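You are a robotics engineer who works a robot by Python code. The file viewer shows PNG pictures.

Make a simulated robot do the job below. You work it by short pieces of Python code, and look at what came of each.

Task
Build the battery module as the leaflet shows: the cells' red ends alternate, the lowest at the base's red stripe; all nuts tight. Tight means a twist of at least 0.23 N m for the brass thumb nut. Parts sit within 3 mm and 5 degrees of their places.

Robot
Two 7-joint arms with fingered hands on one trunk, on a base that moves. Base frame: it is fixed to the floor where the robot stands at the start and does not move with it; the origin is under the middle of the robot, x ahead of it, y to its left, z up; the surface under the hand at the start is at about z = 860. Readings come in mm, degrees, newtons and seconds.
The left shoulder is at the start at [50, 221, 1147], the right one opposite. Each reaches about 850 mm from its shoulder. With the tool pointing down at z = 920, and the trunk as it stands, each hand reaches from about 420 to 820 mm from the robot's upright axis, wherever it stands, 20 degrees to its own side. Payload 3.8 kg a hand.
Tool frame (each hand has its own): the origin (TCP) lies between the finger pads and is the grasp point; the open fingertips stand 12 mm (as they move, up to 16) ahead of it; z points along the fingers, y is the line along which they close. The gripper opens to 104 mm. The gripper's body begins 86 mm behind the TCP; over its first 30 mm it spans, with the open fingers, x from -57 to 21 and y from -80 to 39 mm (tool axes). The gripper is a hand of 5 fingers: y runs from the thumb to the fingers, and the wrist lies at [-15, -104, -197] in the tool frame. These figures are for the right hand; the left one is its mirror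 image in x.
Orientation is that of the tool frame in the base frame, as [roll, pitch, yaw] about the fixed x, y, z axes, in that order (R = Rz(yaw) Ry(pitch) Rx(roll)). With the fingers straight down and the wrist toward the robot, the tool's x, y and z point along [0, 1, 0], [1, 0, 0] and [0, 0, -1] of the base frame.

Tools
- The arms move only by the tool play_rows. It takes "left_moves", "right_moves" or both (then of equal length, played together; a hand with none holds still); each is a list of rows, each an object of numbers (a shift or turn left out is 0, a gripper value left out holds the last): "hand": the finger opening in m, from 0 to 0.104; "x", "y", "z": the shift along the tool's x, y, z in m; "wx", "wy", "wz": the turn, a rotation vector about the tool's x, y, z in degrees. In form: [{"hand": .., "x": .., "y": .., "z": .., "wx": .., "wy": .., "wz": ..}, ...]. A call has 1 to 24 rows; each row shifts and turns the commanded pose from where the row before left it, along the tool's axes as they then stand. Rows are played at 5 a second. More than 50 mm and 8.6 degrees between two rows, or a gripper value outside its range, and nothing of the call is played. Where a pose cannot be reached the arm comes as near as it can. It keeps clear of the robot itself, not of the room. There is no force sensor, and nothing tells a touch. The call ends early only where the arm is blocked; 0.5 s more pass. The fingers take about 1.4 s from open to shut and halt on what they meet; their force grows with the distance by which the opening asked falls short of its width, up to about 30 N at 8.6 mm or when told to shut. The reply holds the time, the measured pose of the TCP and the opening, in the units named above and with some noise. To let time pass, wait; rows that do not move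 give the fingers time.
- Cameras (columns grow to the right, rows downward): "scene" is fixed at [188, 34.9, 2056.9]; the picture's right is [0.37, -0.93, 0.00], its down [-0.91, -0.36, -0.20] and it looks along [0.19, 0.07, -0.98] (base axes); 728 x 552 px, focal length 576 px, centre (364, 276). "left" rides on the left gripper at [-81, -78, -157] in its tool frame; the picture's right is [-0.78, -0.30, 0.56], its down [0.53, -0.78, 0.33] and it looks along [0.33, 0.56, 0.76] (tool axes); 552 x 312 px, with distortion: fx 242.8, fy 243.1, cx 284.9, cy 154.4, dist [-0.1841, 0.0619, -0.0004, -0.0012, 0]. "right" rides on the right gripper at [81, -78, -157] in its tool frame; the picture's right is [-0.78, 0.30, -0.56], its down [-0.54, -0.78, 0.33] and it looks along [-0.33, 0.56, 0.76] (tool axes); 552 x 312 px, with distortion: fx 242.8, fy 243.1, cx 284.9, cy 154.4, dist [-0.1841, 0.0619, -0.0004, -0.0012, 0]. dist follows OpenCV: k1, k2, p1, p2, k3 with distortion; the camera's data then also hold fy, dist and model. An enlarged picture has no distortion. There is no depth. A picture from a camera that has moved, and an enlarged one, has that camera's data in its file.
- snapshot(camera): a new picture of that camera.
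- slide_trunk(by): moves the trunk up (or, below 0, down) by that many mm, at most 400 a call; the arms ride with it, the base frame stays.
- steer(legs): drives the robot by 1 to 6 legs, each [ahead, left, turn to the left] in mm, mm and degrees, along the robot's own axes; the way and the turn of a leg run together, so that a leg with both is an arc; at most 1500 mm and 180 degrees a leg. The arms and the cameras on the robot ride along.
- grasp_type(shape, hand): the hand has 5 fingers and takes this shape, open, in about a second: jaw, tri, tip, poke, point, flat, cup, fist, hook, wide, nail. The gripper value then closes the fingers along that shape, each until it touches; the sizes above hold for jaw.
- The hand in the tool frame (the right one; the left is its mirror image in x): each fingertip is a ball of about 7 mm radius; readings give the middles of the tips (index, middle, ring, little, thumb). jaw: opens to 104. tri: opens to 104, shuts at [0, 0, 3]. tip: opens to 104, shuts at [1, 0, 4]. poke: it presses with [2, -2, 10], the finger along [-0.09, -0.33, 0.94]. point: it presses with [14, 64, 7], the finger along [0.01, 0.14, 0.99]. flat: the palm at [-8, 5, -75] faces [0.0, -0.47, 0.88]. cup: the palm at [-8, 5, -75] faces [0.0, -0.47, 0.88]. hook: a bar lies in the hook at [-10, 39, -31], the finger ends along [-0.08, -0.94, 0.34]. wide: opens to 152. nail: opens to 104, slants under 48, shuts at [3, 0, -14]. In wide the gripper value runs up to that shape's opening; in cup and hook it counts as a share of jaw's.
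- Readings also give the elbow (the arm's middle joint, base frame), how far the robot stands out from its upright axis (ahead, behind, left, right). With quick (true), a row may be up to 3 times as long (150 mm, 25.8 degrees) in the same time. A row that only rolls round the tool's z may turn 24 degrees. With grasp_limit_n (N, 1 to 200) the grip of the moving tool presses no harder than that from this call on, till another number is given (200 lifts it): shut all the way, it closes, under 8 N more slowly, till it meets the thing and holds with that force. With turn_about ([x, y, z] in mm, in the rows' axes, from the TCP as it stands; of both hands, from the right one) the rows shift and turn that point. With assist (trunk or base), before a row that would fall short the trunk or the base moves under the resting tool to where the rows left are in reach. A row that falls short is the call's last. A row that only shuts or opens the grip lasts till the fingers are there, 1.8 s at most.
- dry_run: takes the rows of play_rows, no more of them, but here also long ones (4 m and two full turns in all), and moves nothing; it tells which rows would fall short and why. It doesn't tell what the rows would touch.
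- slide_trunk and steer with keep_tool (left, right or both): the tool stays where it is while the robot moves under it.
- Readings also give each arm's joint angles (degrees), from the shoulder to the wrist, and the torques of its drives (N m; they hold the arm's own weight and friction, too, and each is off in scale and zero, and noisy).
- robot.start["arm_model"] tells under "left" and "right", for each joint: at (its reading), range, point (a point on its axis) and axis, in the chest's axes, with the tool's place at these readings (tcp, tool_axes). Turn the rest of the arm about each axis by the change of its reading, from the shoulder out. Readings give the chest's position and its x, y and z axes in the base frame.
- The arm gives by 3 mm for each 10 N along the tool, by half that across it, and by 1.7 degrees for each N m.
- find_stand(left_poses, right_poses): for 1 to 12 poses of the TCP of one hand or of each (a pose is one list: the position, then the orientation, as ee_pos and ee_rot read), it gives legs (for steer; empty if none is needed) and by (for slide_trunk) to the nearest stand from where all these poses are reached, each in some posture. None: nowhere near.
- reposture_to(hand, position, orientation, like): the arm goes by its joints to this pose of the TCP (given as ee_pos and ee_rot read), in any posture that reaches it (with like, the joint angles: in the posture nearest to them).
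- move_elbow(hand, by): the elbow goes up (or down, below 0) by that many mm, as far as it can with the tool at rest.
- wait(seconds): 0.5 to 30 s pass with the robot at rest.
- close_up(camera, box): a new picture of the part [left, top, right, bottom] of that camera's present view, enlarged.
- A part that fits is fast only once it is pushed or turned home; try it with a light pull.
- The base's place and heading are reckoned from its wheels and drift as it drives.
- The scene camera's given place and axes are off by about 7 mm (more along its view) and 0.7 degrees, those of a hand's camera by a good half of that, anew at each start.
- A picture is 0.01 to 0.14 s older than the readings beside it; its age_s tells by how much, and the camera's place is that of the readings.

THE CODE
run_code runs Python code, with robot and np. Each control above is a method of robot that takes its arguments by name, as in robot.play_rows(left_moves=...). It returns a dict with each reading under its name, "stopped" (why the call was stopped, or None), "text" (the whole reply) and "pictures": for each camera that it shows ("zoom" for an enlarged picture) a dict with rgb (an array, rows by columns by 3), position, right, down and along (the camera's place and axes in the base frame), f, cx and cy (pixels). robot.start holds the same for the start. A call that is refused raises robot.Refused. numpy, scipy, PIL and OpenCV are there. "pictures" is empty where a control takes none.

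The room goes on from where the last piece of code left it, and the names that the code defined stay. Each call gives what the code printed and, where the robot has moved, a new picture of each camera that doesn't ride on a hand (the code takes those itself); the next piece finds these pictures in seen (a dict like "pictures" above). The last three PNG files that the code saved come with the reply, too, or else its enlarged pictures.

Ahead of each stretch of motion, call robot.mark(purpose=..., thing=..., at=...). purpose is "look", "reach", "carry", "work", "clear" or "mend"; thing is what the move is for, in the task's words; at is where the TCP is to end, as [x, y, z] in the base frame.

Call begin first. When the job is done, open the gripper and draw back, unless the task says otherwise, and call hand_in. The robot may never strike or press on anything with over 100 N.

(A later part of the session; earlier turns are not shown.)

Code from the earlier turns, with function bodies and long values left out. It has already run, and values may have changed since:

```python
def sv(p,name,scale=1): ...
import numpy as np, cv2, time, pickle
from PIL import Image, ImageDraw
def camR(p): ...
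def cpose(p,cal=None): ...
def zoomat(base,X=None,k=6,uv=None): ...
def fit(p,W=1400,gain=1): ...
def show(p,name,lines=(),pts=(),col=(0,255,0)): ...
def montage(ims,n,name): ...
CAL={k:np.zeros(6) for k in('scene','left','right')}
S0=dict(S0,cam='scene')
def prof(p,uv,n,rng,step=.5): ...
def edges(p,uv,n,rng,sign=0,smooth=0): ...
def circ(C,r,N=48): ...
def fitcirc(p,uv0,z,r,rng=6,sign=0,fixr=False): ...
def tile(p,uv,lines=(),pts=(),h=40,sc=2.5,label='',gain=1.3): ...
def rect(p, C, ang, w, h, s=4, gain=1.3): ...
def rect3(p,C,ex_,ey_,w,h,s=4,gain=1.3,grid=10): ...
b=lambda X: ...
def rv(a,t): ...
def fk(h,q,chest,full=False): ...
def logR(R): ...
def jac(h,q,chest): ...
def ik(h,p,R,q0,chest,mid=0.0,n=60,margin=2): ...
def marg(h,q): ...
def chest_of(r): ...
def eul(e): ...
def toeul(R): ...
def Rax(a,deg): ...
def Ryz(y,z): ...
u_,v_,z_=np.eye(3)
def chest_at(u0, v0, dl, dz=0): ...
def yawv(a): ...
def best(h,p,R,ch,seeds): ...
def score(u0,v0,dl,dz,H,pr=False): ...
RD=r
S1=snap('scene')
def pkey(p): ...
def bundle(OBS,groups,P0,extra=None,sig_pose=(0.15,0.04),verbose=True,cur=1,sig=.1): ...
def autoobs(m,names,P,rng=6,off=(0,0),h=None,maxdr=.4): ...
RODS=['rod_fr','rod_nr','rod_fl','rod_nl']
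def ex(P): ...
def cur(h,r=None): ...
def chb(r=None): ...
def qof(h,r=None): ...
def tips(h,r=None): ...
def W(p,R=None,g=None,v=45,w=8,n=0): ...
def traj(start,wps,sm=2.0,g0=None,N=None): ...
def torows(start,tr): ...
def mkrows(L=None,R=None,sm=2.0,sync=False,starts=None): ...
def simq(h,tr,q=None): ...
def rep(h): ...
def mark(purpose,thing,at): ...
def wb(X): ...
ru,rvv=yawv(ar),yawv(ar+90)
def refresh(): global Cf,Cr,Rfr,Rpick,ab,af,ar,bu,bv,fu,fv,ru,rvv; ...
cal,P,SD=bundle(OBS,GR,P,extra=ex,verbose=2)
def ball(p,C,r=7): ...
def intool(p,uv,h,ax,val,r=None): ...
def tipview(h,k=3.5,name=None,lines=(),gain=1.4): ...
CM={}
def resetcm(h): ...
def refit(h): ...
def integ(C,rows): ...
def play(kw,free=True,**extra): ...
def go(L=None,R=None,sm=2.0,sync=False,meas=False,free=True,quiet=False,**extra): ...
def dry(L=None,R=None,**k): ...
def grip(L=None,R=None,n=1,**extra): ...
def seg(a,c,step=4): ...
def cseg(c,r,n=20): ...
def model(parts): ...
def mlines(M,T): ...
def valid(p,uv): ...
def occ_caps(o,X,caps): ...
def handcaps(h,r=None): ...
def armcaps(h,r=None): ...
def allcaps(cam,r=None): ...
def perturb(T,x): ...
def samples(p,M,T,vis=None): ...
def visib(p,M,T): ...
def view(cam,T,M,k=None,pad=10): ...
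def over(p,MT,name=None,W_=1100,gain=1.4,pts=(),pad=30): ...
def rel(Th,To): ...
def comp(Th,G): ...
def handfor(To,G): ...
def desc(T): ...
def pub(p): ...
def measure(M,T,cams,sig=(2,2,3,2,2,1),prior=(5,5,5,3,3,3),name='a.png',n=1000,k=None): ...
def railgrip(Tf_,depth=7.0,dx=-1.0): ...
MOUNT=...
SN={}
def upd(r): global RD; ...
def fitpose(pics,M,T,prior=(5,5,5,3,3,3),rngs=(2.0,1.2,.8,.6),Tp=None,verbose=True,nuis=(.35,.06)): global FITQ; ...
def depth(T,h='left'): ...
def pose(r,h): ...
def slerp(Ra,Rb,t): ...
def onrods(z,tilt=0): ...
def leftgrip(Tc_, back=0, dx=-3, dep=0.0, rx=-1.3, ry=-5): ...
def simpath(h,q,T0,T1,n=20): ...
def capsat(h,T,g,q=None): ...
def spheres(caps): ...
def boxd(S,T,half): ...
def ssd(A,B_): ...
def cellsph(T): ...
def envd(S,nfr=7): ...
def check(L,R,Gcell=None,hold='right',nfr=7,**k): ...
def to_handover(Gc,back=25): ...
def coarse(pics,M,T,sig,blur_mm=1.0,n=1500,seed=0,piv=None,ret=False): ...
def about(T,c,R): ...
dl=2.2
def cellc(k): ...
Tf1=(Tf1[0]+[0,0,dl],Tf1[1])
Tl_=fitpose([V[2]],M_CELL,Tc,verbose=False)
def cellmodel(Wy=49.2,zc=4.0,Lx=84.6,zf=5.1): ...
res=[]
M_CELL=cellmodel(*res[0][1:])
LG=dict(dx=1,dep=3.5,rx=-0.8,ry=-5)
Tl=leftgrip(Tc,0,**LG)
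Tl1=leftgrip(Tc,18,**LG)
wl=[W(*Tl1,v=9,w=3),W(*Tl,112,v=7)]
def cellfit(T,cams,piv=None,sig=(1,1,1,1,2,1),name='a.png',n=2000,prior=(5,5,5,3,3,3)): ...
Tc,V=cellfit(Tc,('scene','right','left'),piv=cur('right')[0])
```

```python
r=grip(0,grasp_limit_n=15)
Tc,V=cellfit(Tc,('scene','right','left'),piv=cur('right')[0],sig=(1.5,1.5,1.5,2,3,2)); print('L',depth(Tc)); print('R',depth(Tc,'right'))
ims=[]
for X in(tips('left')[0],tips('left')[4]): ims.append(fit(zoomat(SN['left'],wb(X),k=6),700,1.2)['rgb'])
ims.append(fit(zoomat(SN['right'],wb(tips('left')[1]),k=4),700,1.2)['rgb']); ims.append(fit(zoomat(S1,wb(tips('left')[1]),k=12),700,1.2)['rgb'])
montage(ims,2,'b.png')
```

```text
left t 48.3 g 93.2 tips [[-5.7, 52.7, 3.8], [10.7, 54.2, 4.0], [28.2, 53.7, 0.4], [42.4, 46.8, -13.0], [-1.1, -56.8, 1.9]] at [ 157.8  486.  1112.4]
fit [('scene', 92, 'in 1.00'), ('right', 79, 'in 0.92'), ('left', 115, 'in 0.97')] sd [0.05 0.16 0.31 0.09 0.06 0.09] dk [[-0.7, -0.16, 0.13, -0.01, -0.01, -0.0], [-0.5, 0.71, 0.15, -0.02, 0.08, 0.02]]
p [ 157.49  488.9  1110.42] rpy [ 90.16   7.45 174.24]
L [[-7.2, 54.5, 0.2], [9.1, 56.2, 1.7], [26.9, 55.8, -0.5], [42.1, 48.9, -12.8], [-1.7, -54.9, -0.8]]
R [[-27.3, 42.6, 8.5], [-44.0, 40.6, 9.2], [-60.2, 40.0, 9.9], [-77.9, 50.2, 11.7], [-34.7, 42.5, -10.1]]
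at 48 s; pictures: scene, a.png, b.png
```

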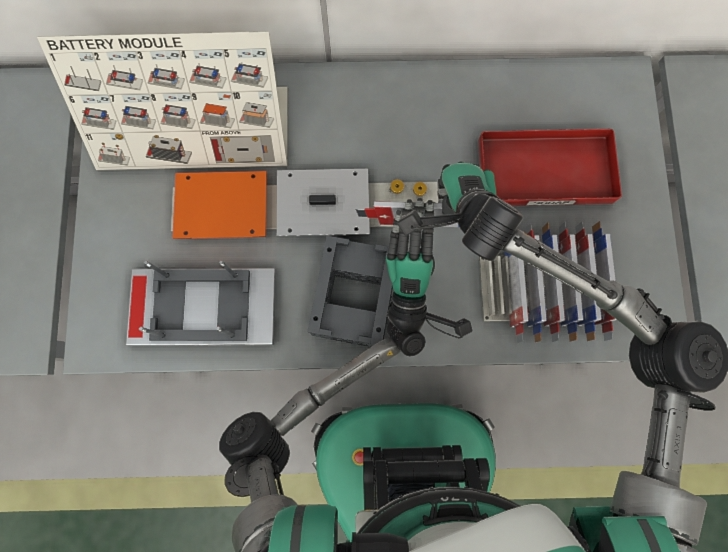

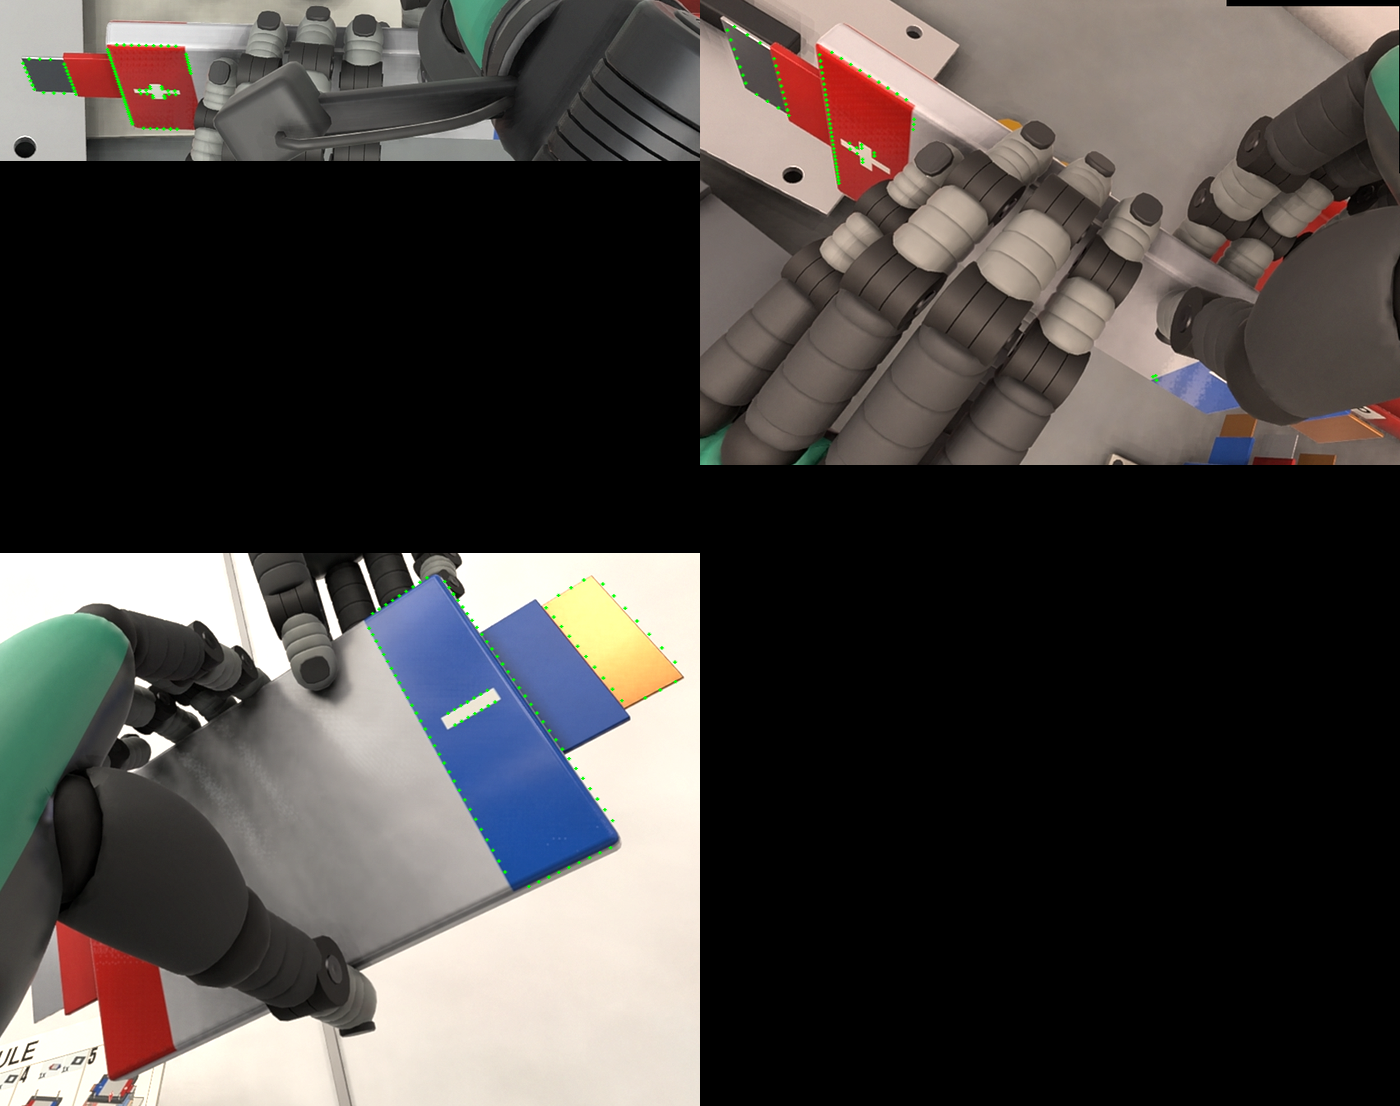

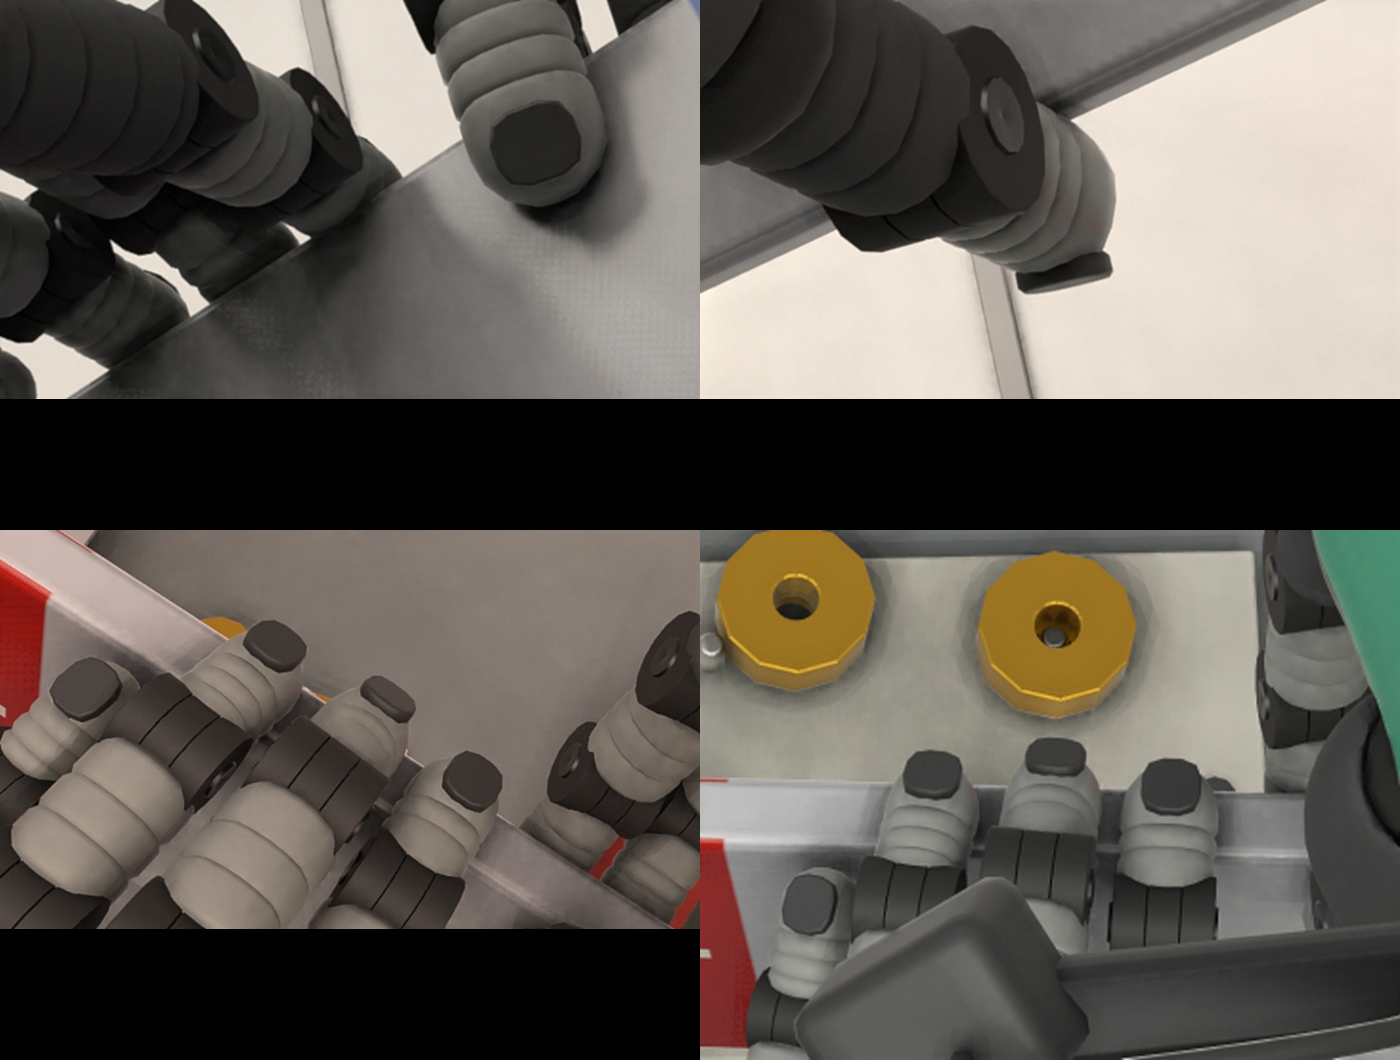

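```python
mark('clear','first cell',CM['right'][0])
r=grip(None,24); print(RD['left_fingertips'],RD['left_gripper_width'])
Tc,V=cellfit(Tc,('scene','right','left'),piv=cur('left')[0],sig=(1.5,1.5,1.5,1,3,2)); print('L',depth(Tc)); print('R',depth(Tc,'right'))
Gl=rel(cur('left'),Tc); print(Gl[0],np.degrees(logR(Gl[1])))
```

```text
right t 49.7 g 23.1 tips [[5.8, 19.2, 3.6], [-10.6, 19.3, 4.1], [-26.6, 19.8, 0.0], [-42.8, 21.6, -13.3], [-0.4, -20.8, 2.6]] at [ 185.7  489.7 1158.8]
[[-5.7, 52.7, 3.8], [10.4, 52.4, 3.9], [27.2, 53.2, -0.8], [42.4, 46.8, -13.0], [-0.5, -57.5, 2.1]] 94.9
fit [('scene', 95, 'in 1.00'), ('right', 76, 'in 0.97'), ('left', 115, 'in 1.00')] sd [0.05 0.16 0.33 0.08 0.06 0.1 ] dk [[-0.56, -0.06, -0.3, 0.02, -0.03, -0.04], [0.92, 1.09, 0.79, -0.03, 0.08, 0.04]]
p [ 157.18  488.37 1110.18] rpy [ 89.87   7.02 173.27]
L [[-8.3, 55.7, 1.0], [7.8, 55.4, 2.1], [24.8, 56.2, -1.6], [40.7, 49.8, -12.9], [-3.0, -54.5, -0.2]]
R [[-25.3, 41.9, 23.0], [-41.2, 38.7, 25.0], [-57.5, 40.1, 27.6], [-75.3, 50.5, 31.8], [-36.5, 42.4, -15.9]]
[ 2.51 -3.02  2.21] [0.07 3.41 0.01]
at 50 s; pictures: scene, a.png
```

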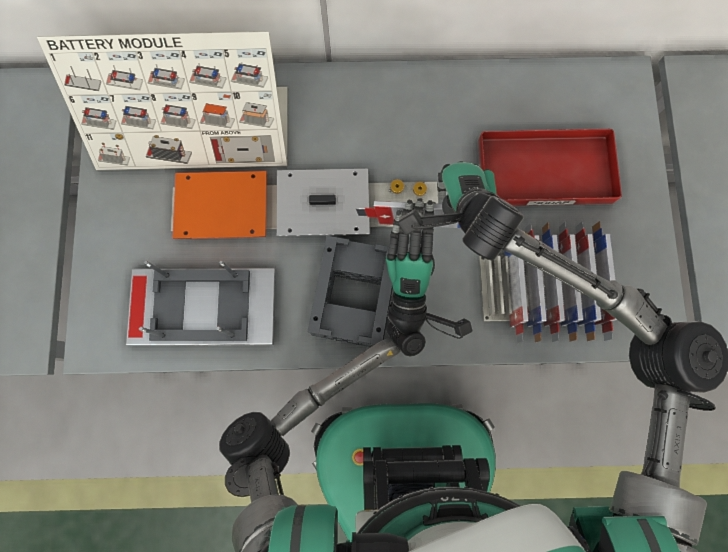

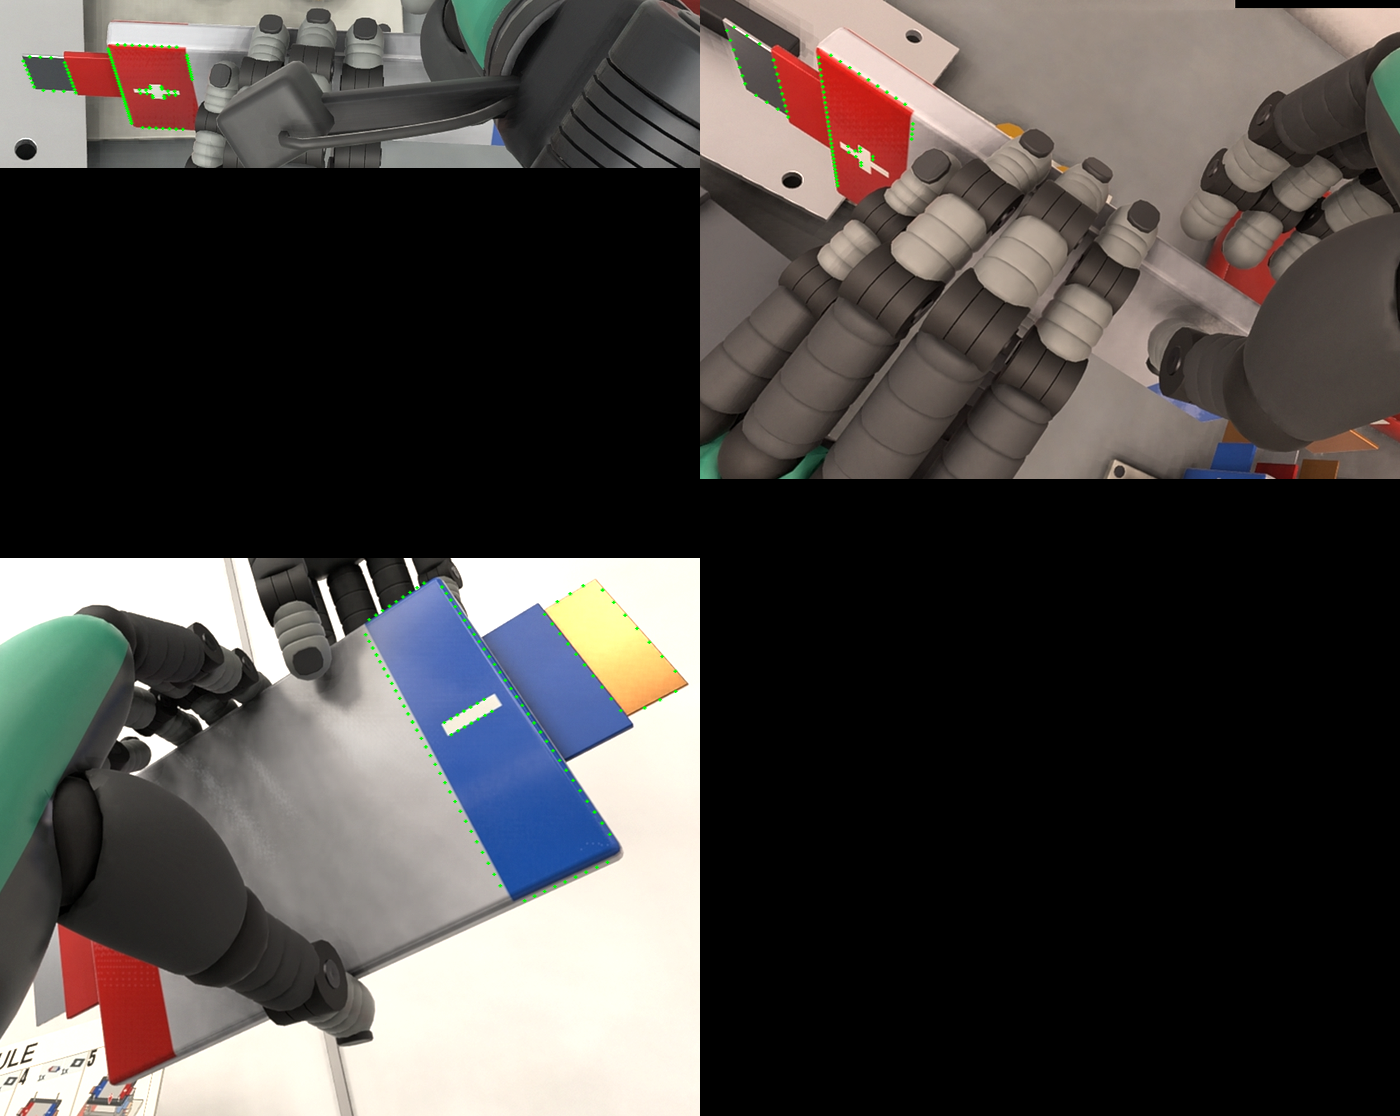

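```python
def cellgrip(k,flip,off=32,tilt=9,dep=9.5,C=None):
    y=ru if flip else -ru; R0=Ryz(y,-z_); R=R0@Rax([0,1,0],tilt)
    if (R@[-1,0,0])[2]>0: R=R0@Rax([0,1,0],-tilt)
    C=cellc(k) if C is None else C
    c=C-R0[:,0]*off+z_*(50-dep)+y*1.0
    return c-R@np.array([0,0,3.]),R
Tg=cellgrip(6,True); print(Tg, (Tg[0]+np.array([[6,10,3.5],[-11,10,4],[-28,10,0],[-43,10,-12],[0,-10,3]])@Tg[1].T)[:,2]-cellc(0)[2]-50)
def cell_over(z,redleft=True,Tfr=None,dip=0,du=0):
    Tfr=Tfr or Tf1; a=toeul(Tfr[1])[2]; x=yawv(a); x=x if x[0]<0 else -x
    R=Ryz(np.cross(-z_,x),-z_)      # x left, y away, z down
    R=Rax(R[:,1],dip)@R
    if not redleft: R=R@np.diag([-1,-1,1])
    return np.array([Tfr[0][0],Tfr[0][1],z])-x*du,R
def to_rods(Gl,z,redleft=True):
    Th=handfor(cell_over(z,redleft),Gl); p0,R0_=CM['left']
    return [W(p0+[-4,-8,-8],v=5),W([30,450,1095],slerp(R0_,Th[1],.85),v=30,w=7.5),W(Th[0]+[30,10,35],Th[1],v=45,w=7),W(*Th,v=18)]
def to_rack(Tg,up=35):
    p0,R0_=CM['right']
    return [W(p0+[3,5,28],v=12),W(Tg[0]+[-30,10,up+70],slerp(R0_,Tg[1],.9),18,v=35,w=7),W(Tg[0]+[0,0,up],Tg[1],v=20)]
wl=to_rods(Gl,1035); wr=to_rack(Tg)
check(wl,wr,Gl,'left',nfr=6); dry(wl,wr);
```

```text
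(array([531.25, 367.95, 960.98]), array([[ 0.01,  1.  ,  0.  ],
       [ 0.99, -0.01,  0.16],
       [ 0.16,  0.  , -0.99]])) [ -9.06 -12.21 -10.92  -1.41  -9.5 ]
left rows 24 [ 17. 104. -29. 106.  96. -36.  12.] marg 16.0 minj6 36.0 step 15.0 e 0.0
right rows 24 [  70.   68.  -78.  115.   47. -108.  137.] marg 2.0 minj6 89.0 step 7.0 e 0.0
{'hands': (13, 0), 'l_rods': (52, 23), 'l_stack': (22, 2), 'r_rack': (15, 23), 'cell_other': (-3, 0), 'c_rods': (24, 23)}
rows 24 ['every row is in reach']
at 50 s; pictures: scene
```

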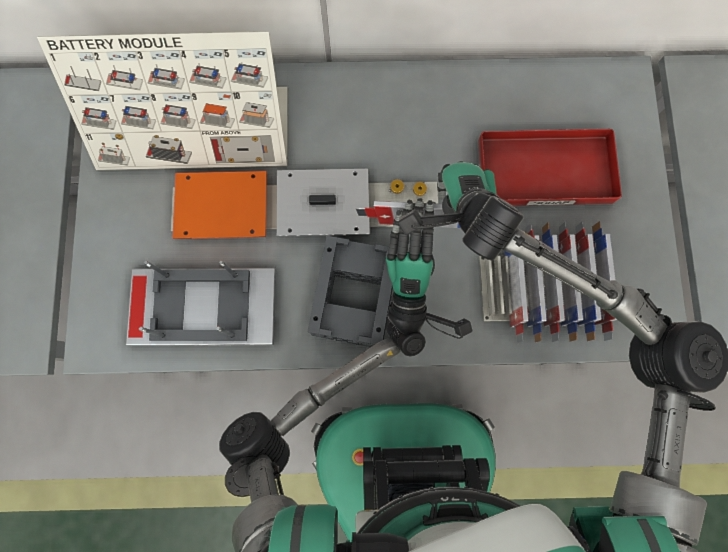

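```python
def to_rods(Gl,z,redleft=True,mid=(20,440,1090),fr=.85):
    Th=handfor(cell_over(z,redleft),Gl); p0,R0_=CM['left']
    return [W(p0+[0,0,-6],v=4),W(mid,slerp(R0_,Th[1],fr),v=30,w=7.5),W(Th[0]+[30,10,35],Th[1],v=46,w=7),W(*Th,v=20)]
def to_rack(Tg,up=35,lean=0):
    p0,R0_=CM['right']
    return [W(p0+[0,0,26],v=13),W(Tg[0]+[-50,50,up+55],Rax(u_,lean)@slerp(R0_,Tg[1],.75),18,v=35,w=7),W(Tg[0]+[0,0,up],Tg[1],v=20)]
for mid,fr in [((20,440,1090),.85),((60,440,1090),.9),((60,460,1100),.8),((20,470,1100),.7),((0,480,1110),.6)]:
    kw,trs=mkrows(to_rods(Gl,1035,mid=mid,fr=fr),None,starts=CM); Q,E=simq('left',trs['left'][1]); print(mid,fr,len(Q),Q[-1].round(0),min(marg('left',q) for q in Q).round(0),np.abs(Q[:,5]).min().round(0),np.abs(np.diff(Q,axis=0)).max().round(0))
for tilt in(9,13):
  for lean in(0,8,15):
    Tg=cellgrip(6,True,tilt=tilt); kw,trs=mkrows(None,to_rack(Tg,lean=lean),starts=CM); Q,E=simq('right',trs['right'][1]); print(tilt,lean,len(Q),Q[-1].round(0),min(marg('right',q) for q in Q).round(0))
```

```text
(20, 440, 1090) 0.85 23 [ 18. 103. -30. 106.  95. -37.  12.] 15.0 37.0 14.0
(60, 440, 1090) 0.9 24 [ -9.  67.  23. 106.  70. -68.   7.] 17.0 53.0 14.0
(60, 460, 1100) 0.8 23 [ 18. 104. -29. 106.  95. -36.  12.] 18.0 36.0 15.0
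(20, 470, 1100) 0.7 21 [ 29. 100. -38. 106.  92. -40.  12.] 17.0 40.0 15.0
(0, 480, 1110) 0.6 20 [ 36.  99. -43. 106.  90. -42.  12.] 17.0 42.0 16.0
9 0 19 [  64.   67.  -71.  115.   45. -109.  135.] 6.0
9 8 19 [  64.   67.  -70.  115.   45. -110.  135.] 5.0
9 15 19 [  63.   67.  -70.  115.   45. -110.  135.] 5.0
13 0 19 [  63.   69.  -71.  118.   43. -107.  138.] 8.0
13 8 19 [  62.   69.  -70.  118.   43. -107.  138.] 8.0
13 15 19 [  62.   69.  -70.  118.   43. -107.  138.] 8.0
at 50 s; pictures: none, as the robot has not moved
```

```python
Tg=cellgrip(6,True,tilt=10)
wl=to_rods(Gl,1035,mid=(40,440,1092),fr=.88); wr=to_rack(Tg)
check(wl,wr,Gl,'left',nfr=6); dry(wl,wr)
mark('carry','first cell',wl[-1]['p']); r=go(wl,wr); print(RD['left_fingertips'],RD['left_gripper_width'],RD['chest position'])
Tc,V=cellfit(comp(cur('left'),Gl),('scene','left'),piv=cur('left')[0],sig=(2,2,2,1.5,4,2),n=3000); print('L',depth(Tc))
Gl=rel(cur('left'),Tc); print(Gl[0],np.degrees(logR(Gl[1])))
```

```text
left rows 23 [ -9.  67.  23. 106.  70. -68.   7.] marg 16.0 minj6 52.0 step 17.0 e 0.0
right rows 23 [  64.   67.  -71.  116.   45. -109.  136.] marg 6.0 minj6 90.0 step 6.0 e 0.0
{'hands': (12, 0), 'l_rods': (52, 22), 'l_stack': (25, 1), 'r_rack': (15, 22), 'cell_other': (-1, 0), 'c_rods': (24, 22)}
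rows 23 ['every row is in reach']
left rows 23 t 55.3 at [-286.7  385.3 1036.9] err [-0.1   1.19 -0.45] [-0.08 -0.21 -0.04] m-c [-0.1  0.9 -0.2] g 93.5 q [17, 103, -29, 106, 95, -37, 12]
right rows 23 t 55.3 at [530.7 366.5 997.4] err [-0.58 -1.37  1.43] [-0.01 -0.16  0.12] m-c [-0.4 -0.9  0.8] g 17.9 q [63, 67, -70, 116, 44, -109, 136]
[[-5.7, 52.7, 3.8], [10.4, 52.4, 3.9], [27.2, 53.2, -0.8], [42.4, 46.8, -13.0], [-0.2, -56.4, 2.8]] 93.5 [-17.1, -186.0, 1264.0]
fit [('scene', 119, 'in 1.00'), ('left', 115, 'in 0.88')] sd [0.1  0.09 0.34 0.15 0.1  0.04] dk [[0.53, -0.15, -0.25, 0.0, -0.0, 0.02]]
p [-288.73  384.4  1029.93] rpy [178.7    0.25 178.33]
L [[-8.1, 53.7, -2.3], [7.9, 53.4, -1.3], [25.0, 54.4, -4.9], [40.9, 48.3, -16.4], [-2.3, -55.3, -5.4]]
[ 2.47 -0.96  6.84] [-1.31  3.37 -0.13]
at 55 s; pictures: scene, a.png
```

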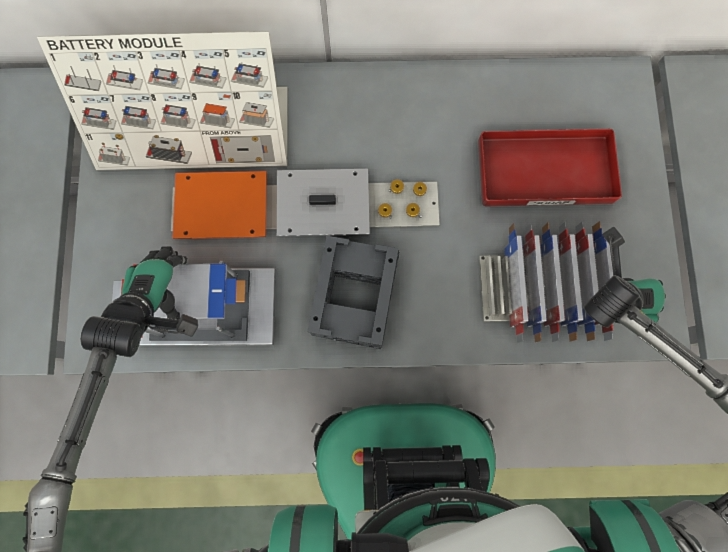

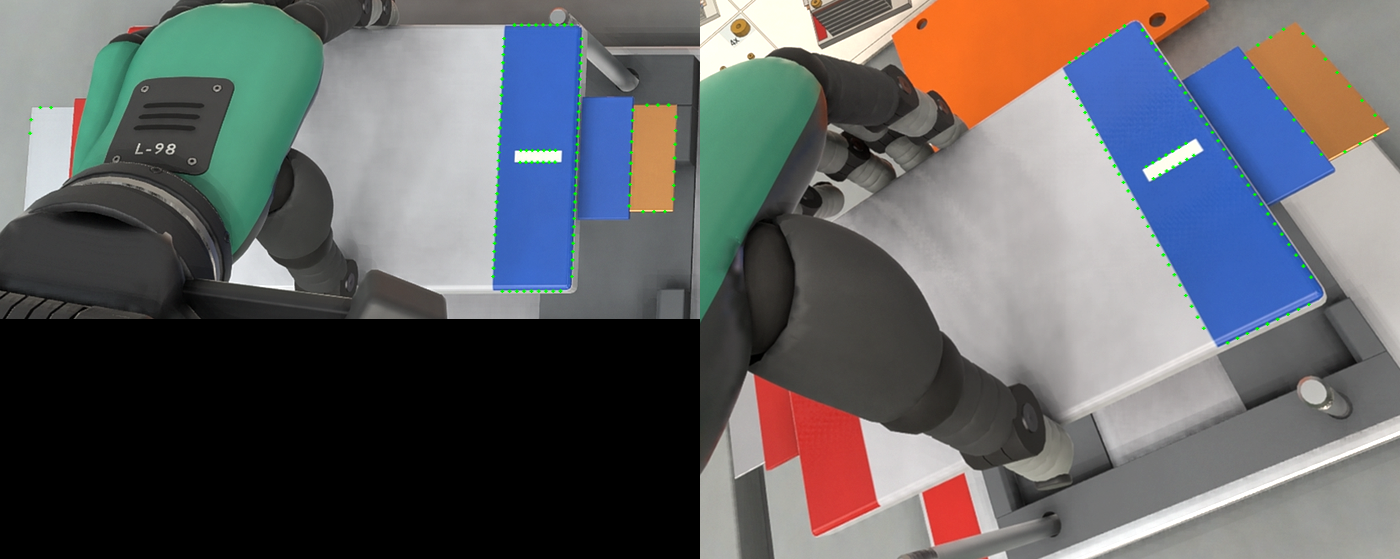

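```python
for v in V: T=fitpose([v],M_CELL,Tc,verbose=True); print(v['cam'],desc(T),depth(T))
ims=[]
for X in(tips('left')[0],tips('left')[4]): 
    z=fit(zoomat(SN['left'],wb(X),k=6),700,1.2); ims.append(show(z,None,[ball(z,t) for t in wb(tips('left'))]))
z=fit(zoomat(S1,wb(tips('left')[0]),k=12),700,1.2); ims.append(z['rgb'])
z=fit(zoomat(S1,wb(tips('left')[4]),k=12),700,1.2); ims.append(z['rgb'])
montage(ims,2,'b.png'); sv(SN['right'],'c.png',2)
```

```text
fit [('scene', 119, 'in 1.00')] sd [0.42 0.29 1.36 0.26 0.22 0.05] dk []
scene p [-288.49  384.24 1030.78] rpy [178.69   0.33 178.31] [[-7.9, 53.8, -1.4], [8.2, 53.6, -0.4], [25.2, 54.5, -4.1], [41.1, 48.4, -15.6], [-2.0, -55.2, -4.6]]
fit [('left', 115, 'in 0.92')] sd [0.03 0.13 0.47 0.18 0.27 0.06] dk []
left p [-288.19  384.36 1028.69] rpy [178.54   0.82 178.35] [[-7.6, 53.8, -3.3], [8.4, 53.5, -2.4], [25.4, 54.4, -6.3], [41.2, 48.4, -17.9], [-1.8, -55.3, -6.8]]
at 55 s; pictures: b.png, c.png
```

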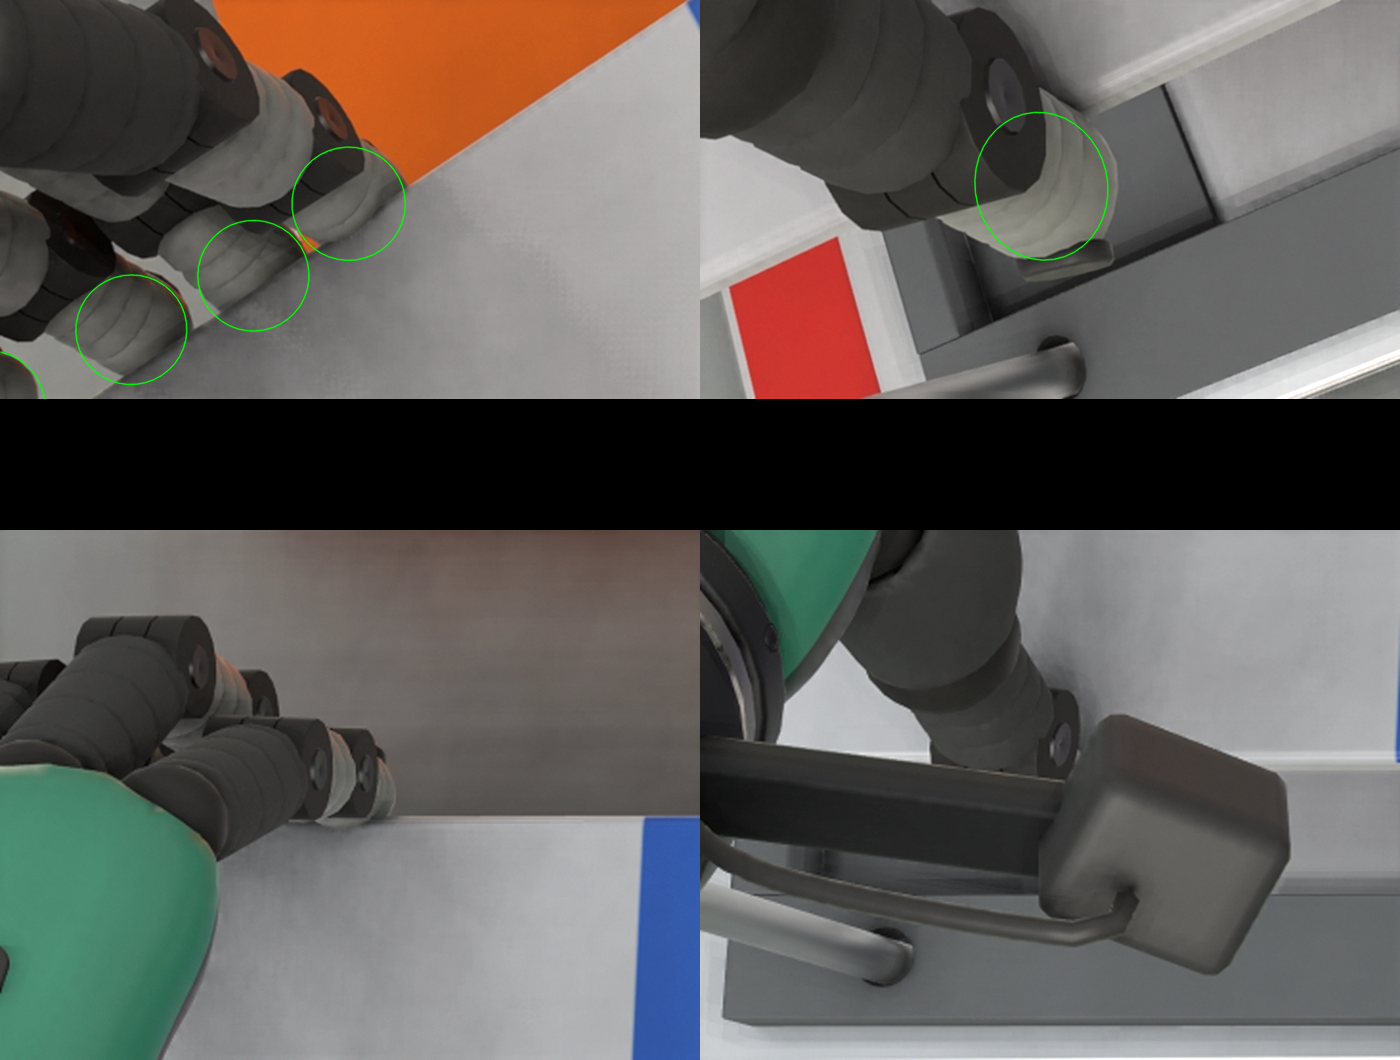

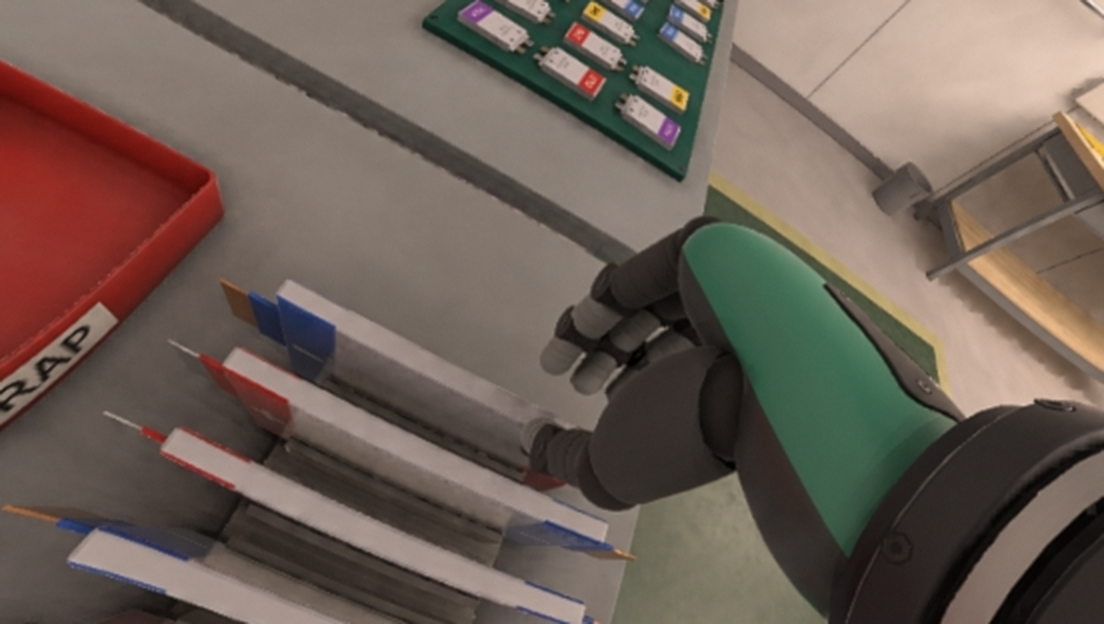

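```python
ZF=892.5
Ta=handfor(cell_over(1005,dip=2),Gl); Tb=handfor(cell_over(ZF+18.5,dip=6,du=.5),Gl)
wl=[W(*Ta,v=16),W(Tb[0]+[0,0,15],Tb[1],v=24),W(*Tb,v=10)]
check(wl,None,Gl,'left',nfr=6)
mark('carry','first cell',Tb[0]-[0,0,11]); r=go(wl); print(RD['left_fingertips'],RD['left_gripper_width'])
Tc,V=cellfit(comp(cur('left'),Gl),('scene','left'),piv=cur('left')[0],sig=(1.5,1.5,2,1,2,1),n=3000); print('L',depth(Tc))
Gl=rel(cur('left'),Tc); print(Gl[0],np.degrees(logR(Gl[1])))
```

```text
left rows 9 [  8.  88. -29. 103.  65. -35.  24.] marg 38.0 minj6 35.0 step 6.0 e 0.0
right rows 9 [  63.   67.  -70.  116.   44. -109.  136.] marg 6.0 minj6 109.0 step 0.0 e 0.0
{'l_rods': (22, 4), 'l_table': (44, 8), 'r_rack': (15, 0), 'c_rods': (7, 8), 'c_table': (33, 8)}
left rows 9 t 57.4 at [-285.6  382.6  919.2] err [0.14 0.37 1.55] [-0.13 -0.27  0.07] m-c [0.1 0.3 1.4] g 93.4 q [9, 88, -29, 103, 66, -35, 24]
[[-5.7, 52.7, 3.8], [10.4, 52.4, 3.9], [28.4, 53.1, 1.1], [42.4, 46.8, -13.0], [0.3, -56.0, 2.2]] 93.4
fit [('scene', 122, 'in 1.00'), ('left', 115, 'in 0.77')] sd [0.08 0.08 0.32 0.19 0.09 0.04] dk [[0.57, -0.1, -0.22, -0.01, 0.0, -0.01]]
p [-288.35  381.19  911.88] rpy [179.1   -5.06 178.33]
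L [[-8.1, 54.0, -1.9], [7.9, 53.8, -1.1], [26.0, 54.6, -3.0], [40.7, 48.9, -16.6], [-1.6, -54.5, -7.6]]
[ 2.41 -1.26  7.51] [-2.32  2.71 -0.17]
at 57 s; pictures: scene, a.png
```

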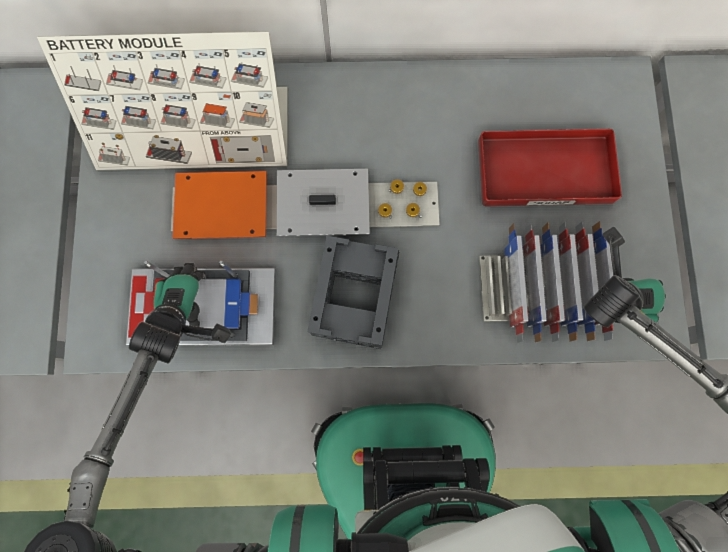

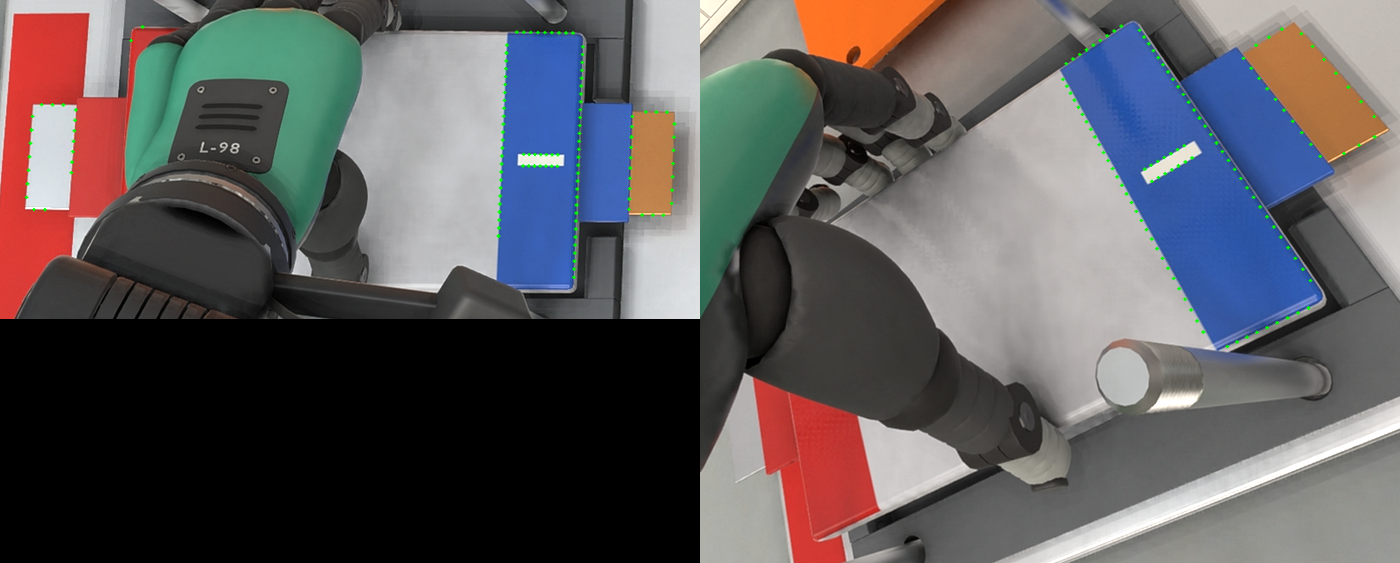

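```python
OCC=[]
def occ_box(o,X,T,half):
    oo=(b(o)-T[0])@T[1]; d=(b(X)-T[0])@T[1]-oo; d=np.where(np.abs(d)<1e-9,1e-9,d)
    t1=(-half-oo)/d; t2=(half-oo)/d; tn=np.minimum(t1,t2).max(1); tf=np.maximum(t1,t2).min(1)
    return (tn<tf)&(tn<.999)&(tf>0)
def visib(p,M,T):
    o,_=cpose(p); X=wb(T[0]+M['X']@T[1].T); v=~occ_caps(o,X,allcaps(p['cam'],p.get('rd')))
    if 'N' in M: v&=np.einsum('ij,ij->i',wb(M['N']@T[1].T),o-X)>0
    for Tb_,half in OCC: v&=~occ_box(o,X,Tb_,np.array(half))
    if M.get('rods'): v&=~occ_caps(o,X,[(np.r_[P[n][:2],T[0][2]+4],P[n],5.5) for n in RODS])
    return v
_p=[]
for s in(1,-1):
    _p+=[seg((-97,73*s,0),(97,73*s,0),3),seg((-85,51*s,0),(85,51*s,0),3)]
    for t in(1,-1): _p+=[seg((98*t,28*s,0),(98*t,72*s,0),2),seg((89*t,27*s,0),(97*t,27*s,0),2)]
M_SEAT=model(_p); M_SEAT['rods']=True
def cellocc(T): return [(T,(87,52,6)),(T,(122,25,3))]
OCC=cellocc(Tc)
Vf=[view(c,Tf1,M_SEAT) for c in('scene','left')]
for z0 in(892,893.6):
    T=fitpose(Vf,M_SEAT,(np.r_[Tf1[0][:2],z0],Rax(z_,178.2)),prior=(3,3,3,.02,.02,2),rngs=(1,.7,.5)); print(desc(T))
montage([over(v,[(M_SEAT,T)],W_=700) for v in Vf],2,'a.png'); OCC=[]
```

```text
fit [('scene', 109, 'in 0.79'), ('left', 123, 'in 0.99')] sd [0.08 0.08 0.34 0.02 0.02 0.03] dk [[0.79, -0.2, 0.02, 0.0, -0.01, 0.0]]
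p [-288.93  380.96  894.28] rpy [ -0.     0.01 178.16]
fit [('scene', 109, 'in 0.80'), ('left', 123, 'in 0.99')] sd [0.08 0.08 0.34 0.02 0.02 0.03] dk [[0.79, -0.2, 0.0, 0.0, -0.01, 0.0]]
p [-288.93  380.95  894.31] rpy [ -0.     0.01 178.16]
at 57 s; pictures: a.png
```

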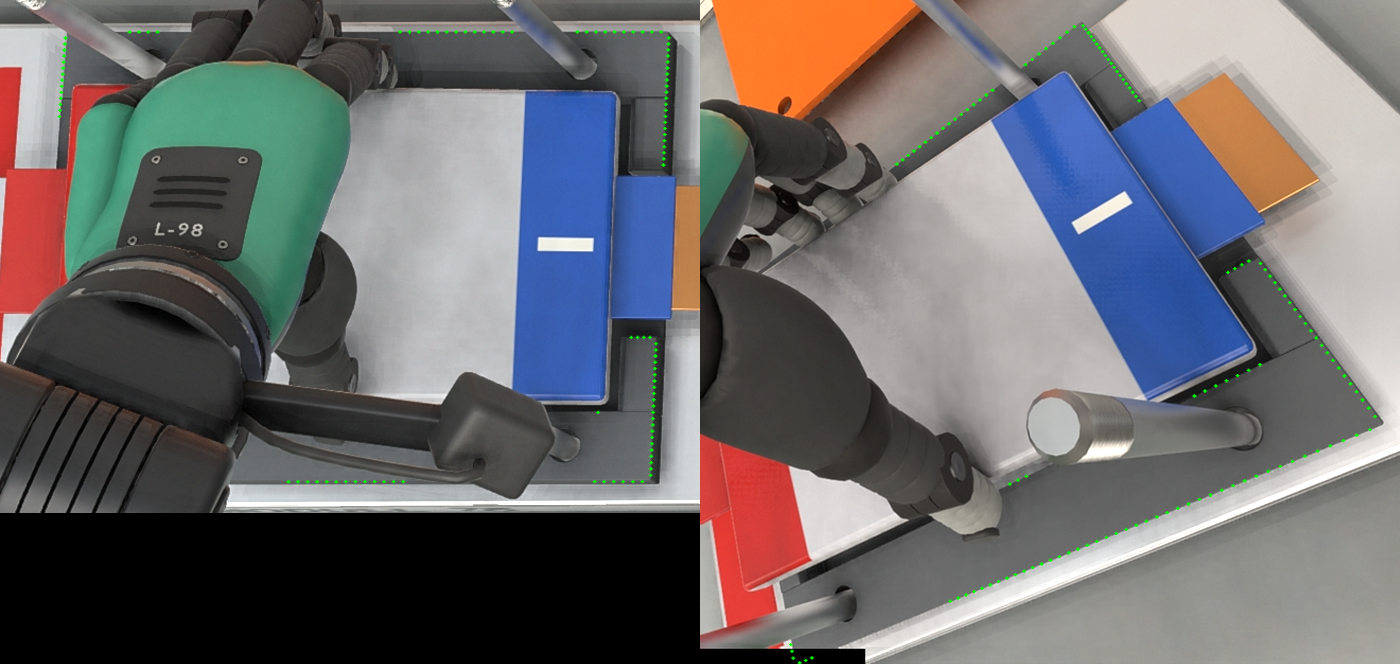

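```python
Tf1=T; ZF=T[0][2]
p0,R0_=CM['left']
r=go([W(p0+[0,-.2,-10.5],v=5)],free=False); print(RD['left_fingertips'],RD['left_gripper_width'])
Tc,V=cellfit(comp(cur('left'),Gl),('scene','left'),piv=cur('left')[0],sig=(1.5,1.5,2,1,3,1),n=3000); print('L',depth(Tc))
def inframe(Tc,Tf): 
    C=(np.array([[x,y,5] for x in(85,-85) for y in(50,-50)])@(Tc[1]*np.sign(-Tc[1][2,2])).T+Tc[0]-Tf[0])@Tf[1]; return C.round(1).tolist()
print(inframe(Tc,Tf1))
```

```text
left rows 5 t 59.6 at [-285.3  383.7  907.9] err [0.43 1.65 0.5 ] [-0.02 -0.28  0.1 ] m-c [0.4 1.6 0.5] g 53.2 q [9, 87, -30, 102, 64, -35, 24]
[[-5.5, 31.7, 4.0], [10.5, 28.9, 3.7], [27.4, 37.2, 0.2], [41.6, 31.1, -12.0], [-0.1, -37.9, 3.7]] 53.2
fit [('scene', 115, 'in 0.90'), ('left', 115, 'in 0.81')] sd [0.1  0.11 0.36 0.23 0.09 0.05] dk [[1.26, 0.97, -0.06, 0.01, 0.01, 0.03]]
p [-288.63  381.25  887.94] rpy [176.22   0.1  177.29]
L [[-8.1, 35.2, -12.7], [7.8, 32.2, -13.9], [24.7, 40.6, -17.4], [38.3, 35.4, -30.7], [-3.9, -34.2, -19.4]]
[[83.9, -51.8, -8.2], [85.4, 48.0, -14.8], [-86.0, -49.2, -7.9], [-84.5, 50.5, -14.5]]
at 61 s; pictures: scene, a.png
```

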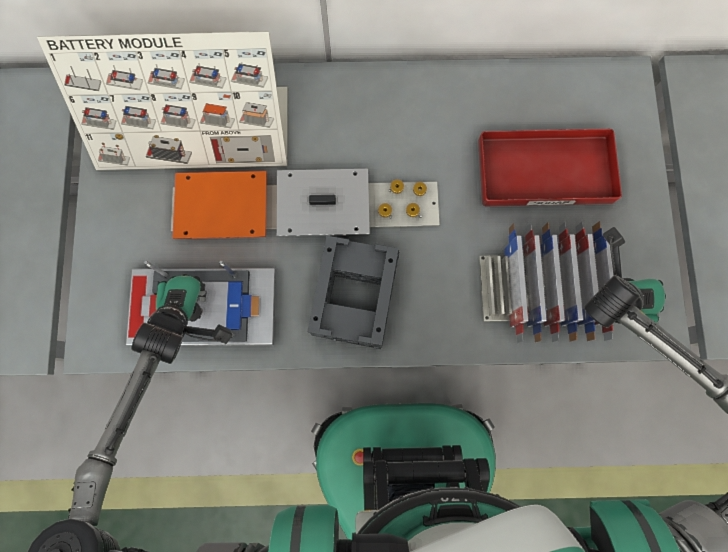

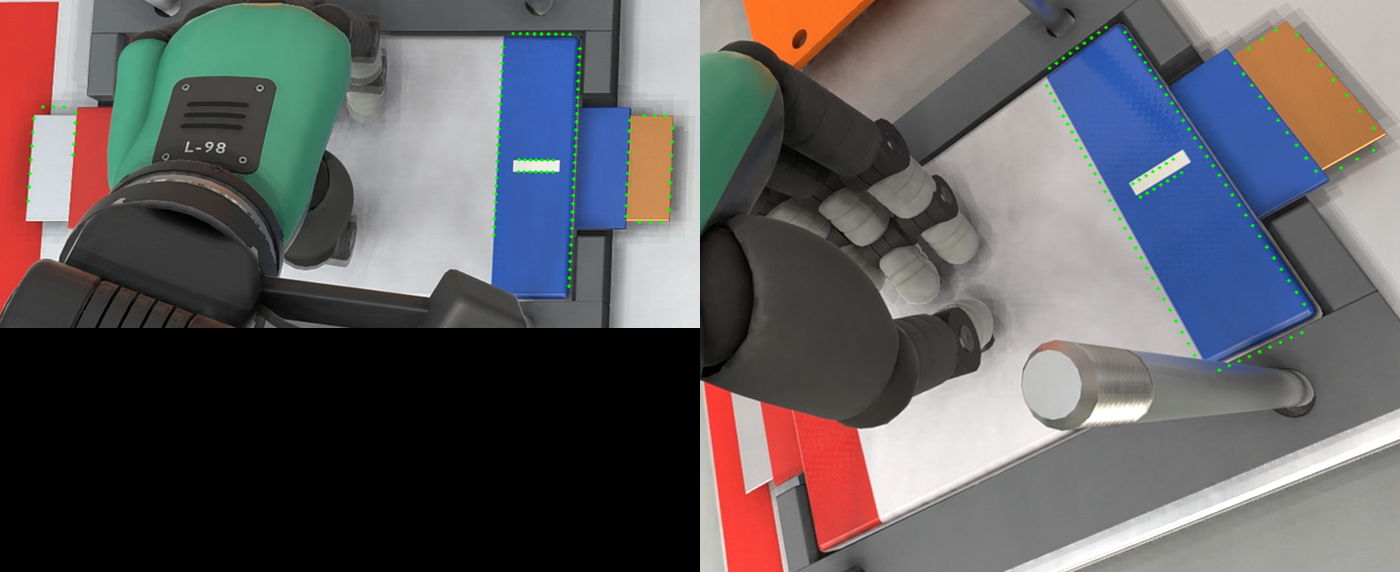

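```python
T0=cell_over(ZF-6)
V=[view(c,T0,M_CELL) for c in('scene','left')]
Tc=fitpose(V,M_CELL,coarse(V,M_CELL,T0,(1,1,2,1,1,.5),n=2000)); print(desc(Tc),inframe(Tc,Tf1))
montage([over(v,[(M_CELL,Tc)],W_=700) for v in V],2,'a.png'); print(robot.wait.__doc__ if 0 else '')
```

```text
fit [('scene', 114, 'in 0.92'), ('left', 117, 'in 0.98')] sd [0.09 0.09 0.32 0.16 0.08 0.04] dk [[1.24, 1.04, -0.09, 0.0, -0.0, 0.07]]
p [-288.85  379.89  887.44] rpy [-179.86   -0.03  178.15] [[84.9, -48.9, -11.9], [84.9, 51.0, -11.7], [-85.1, -48.9, -12.0], [-85.1, 51.1, -11.8]]
at 61 s; pictures: a.png
```

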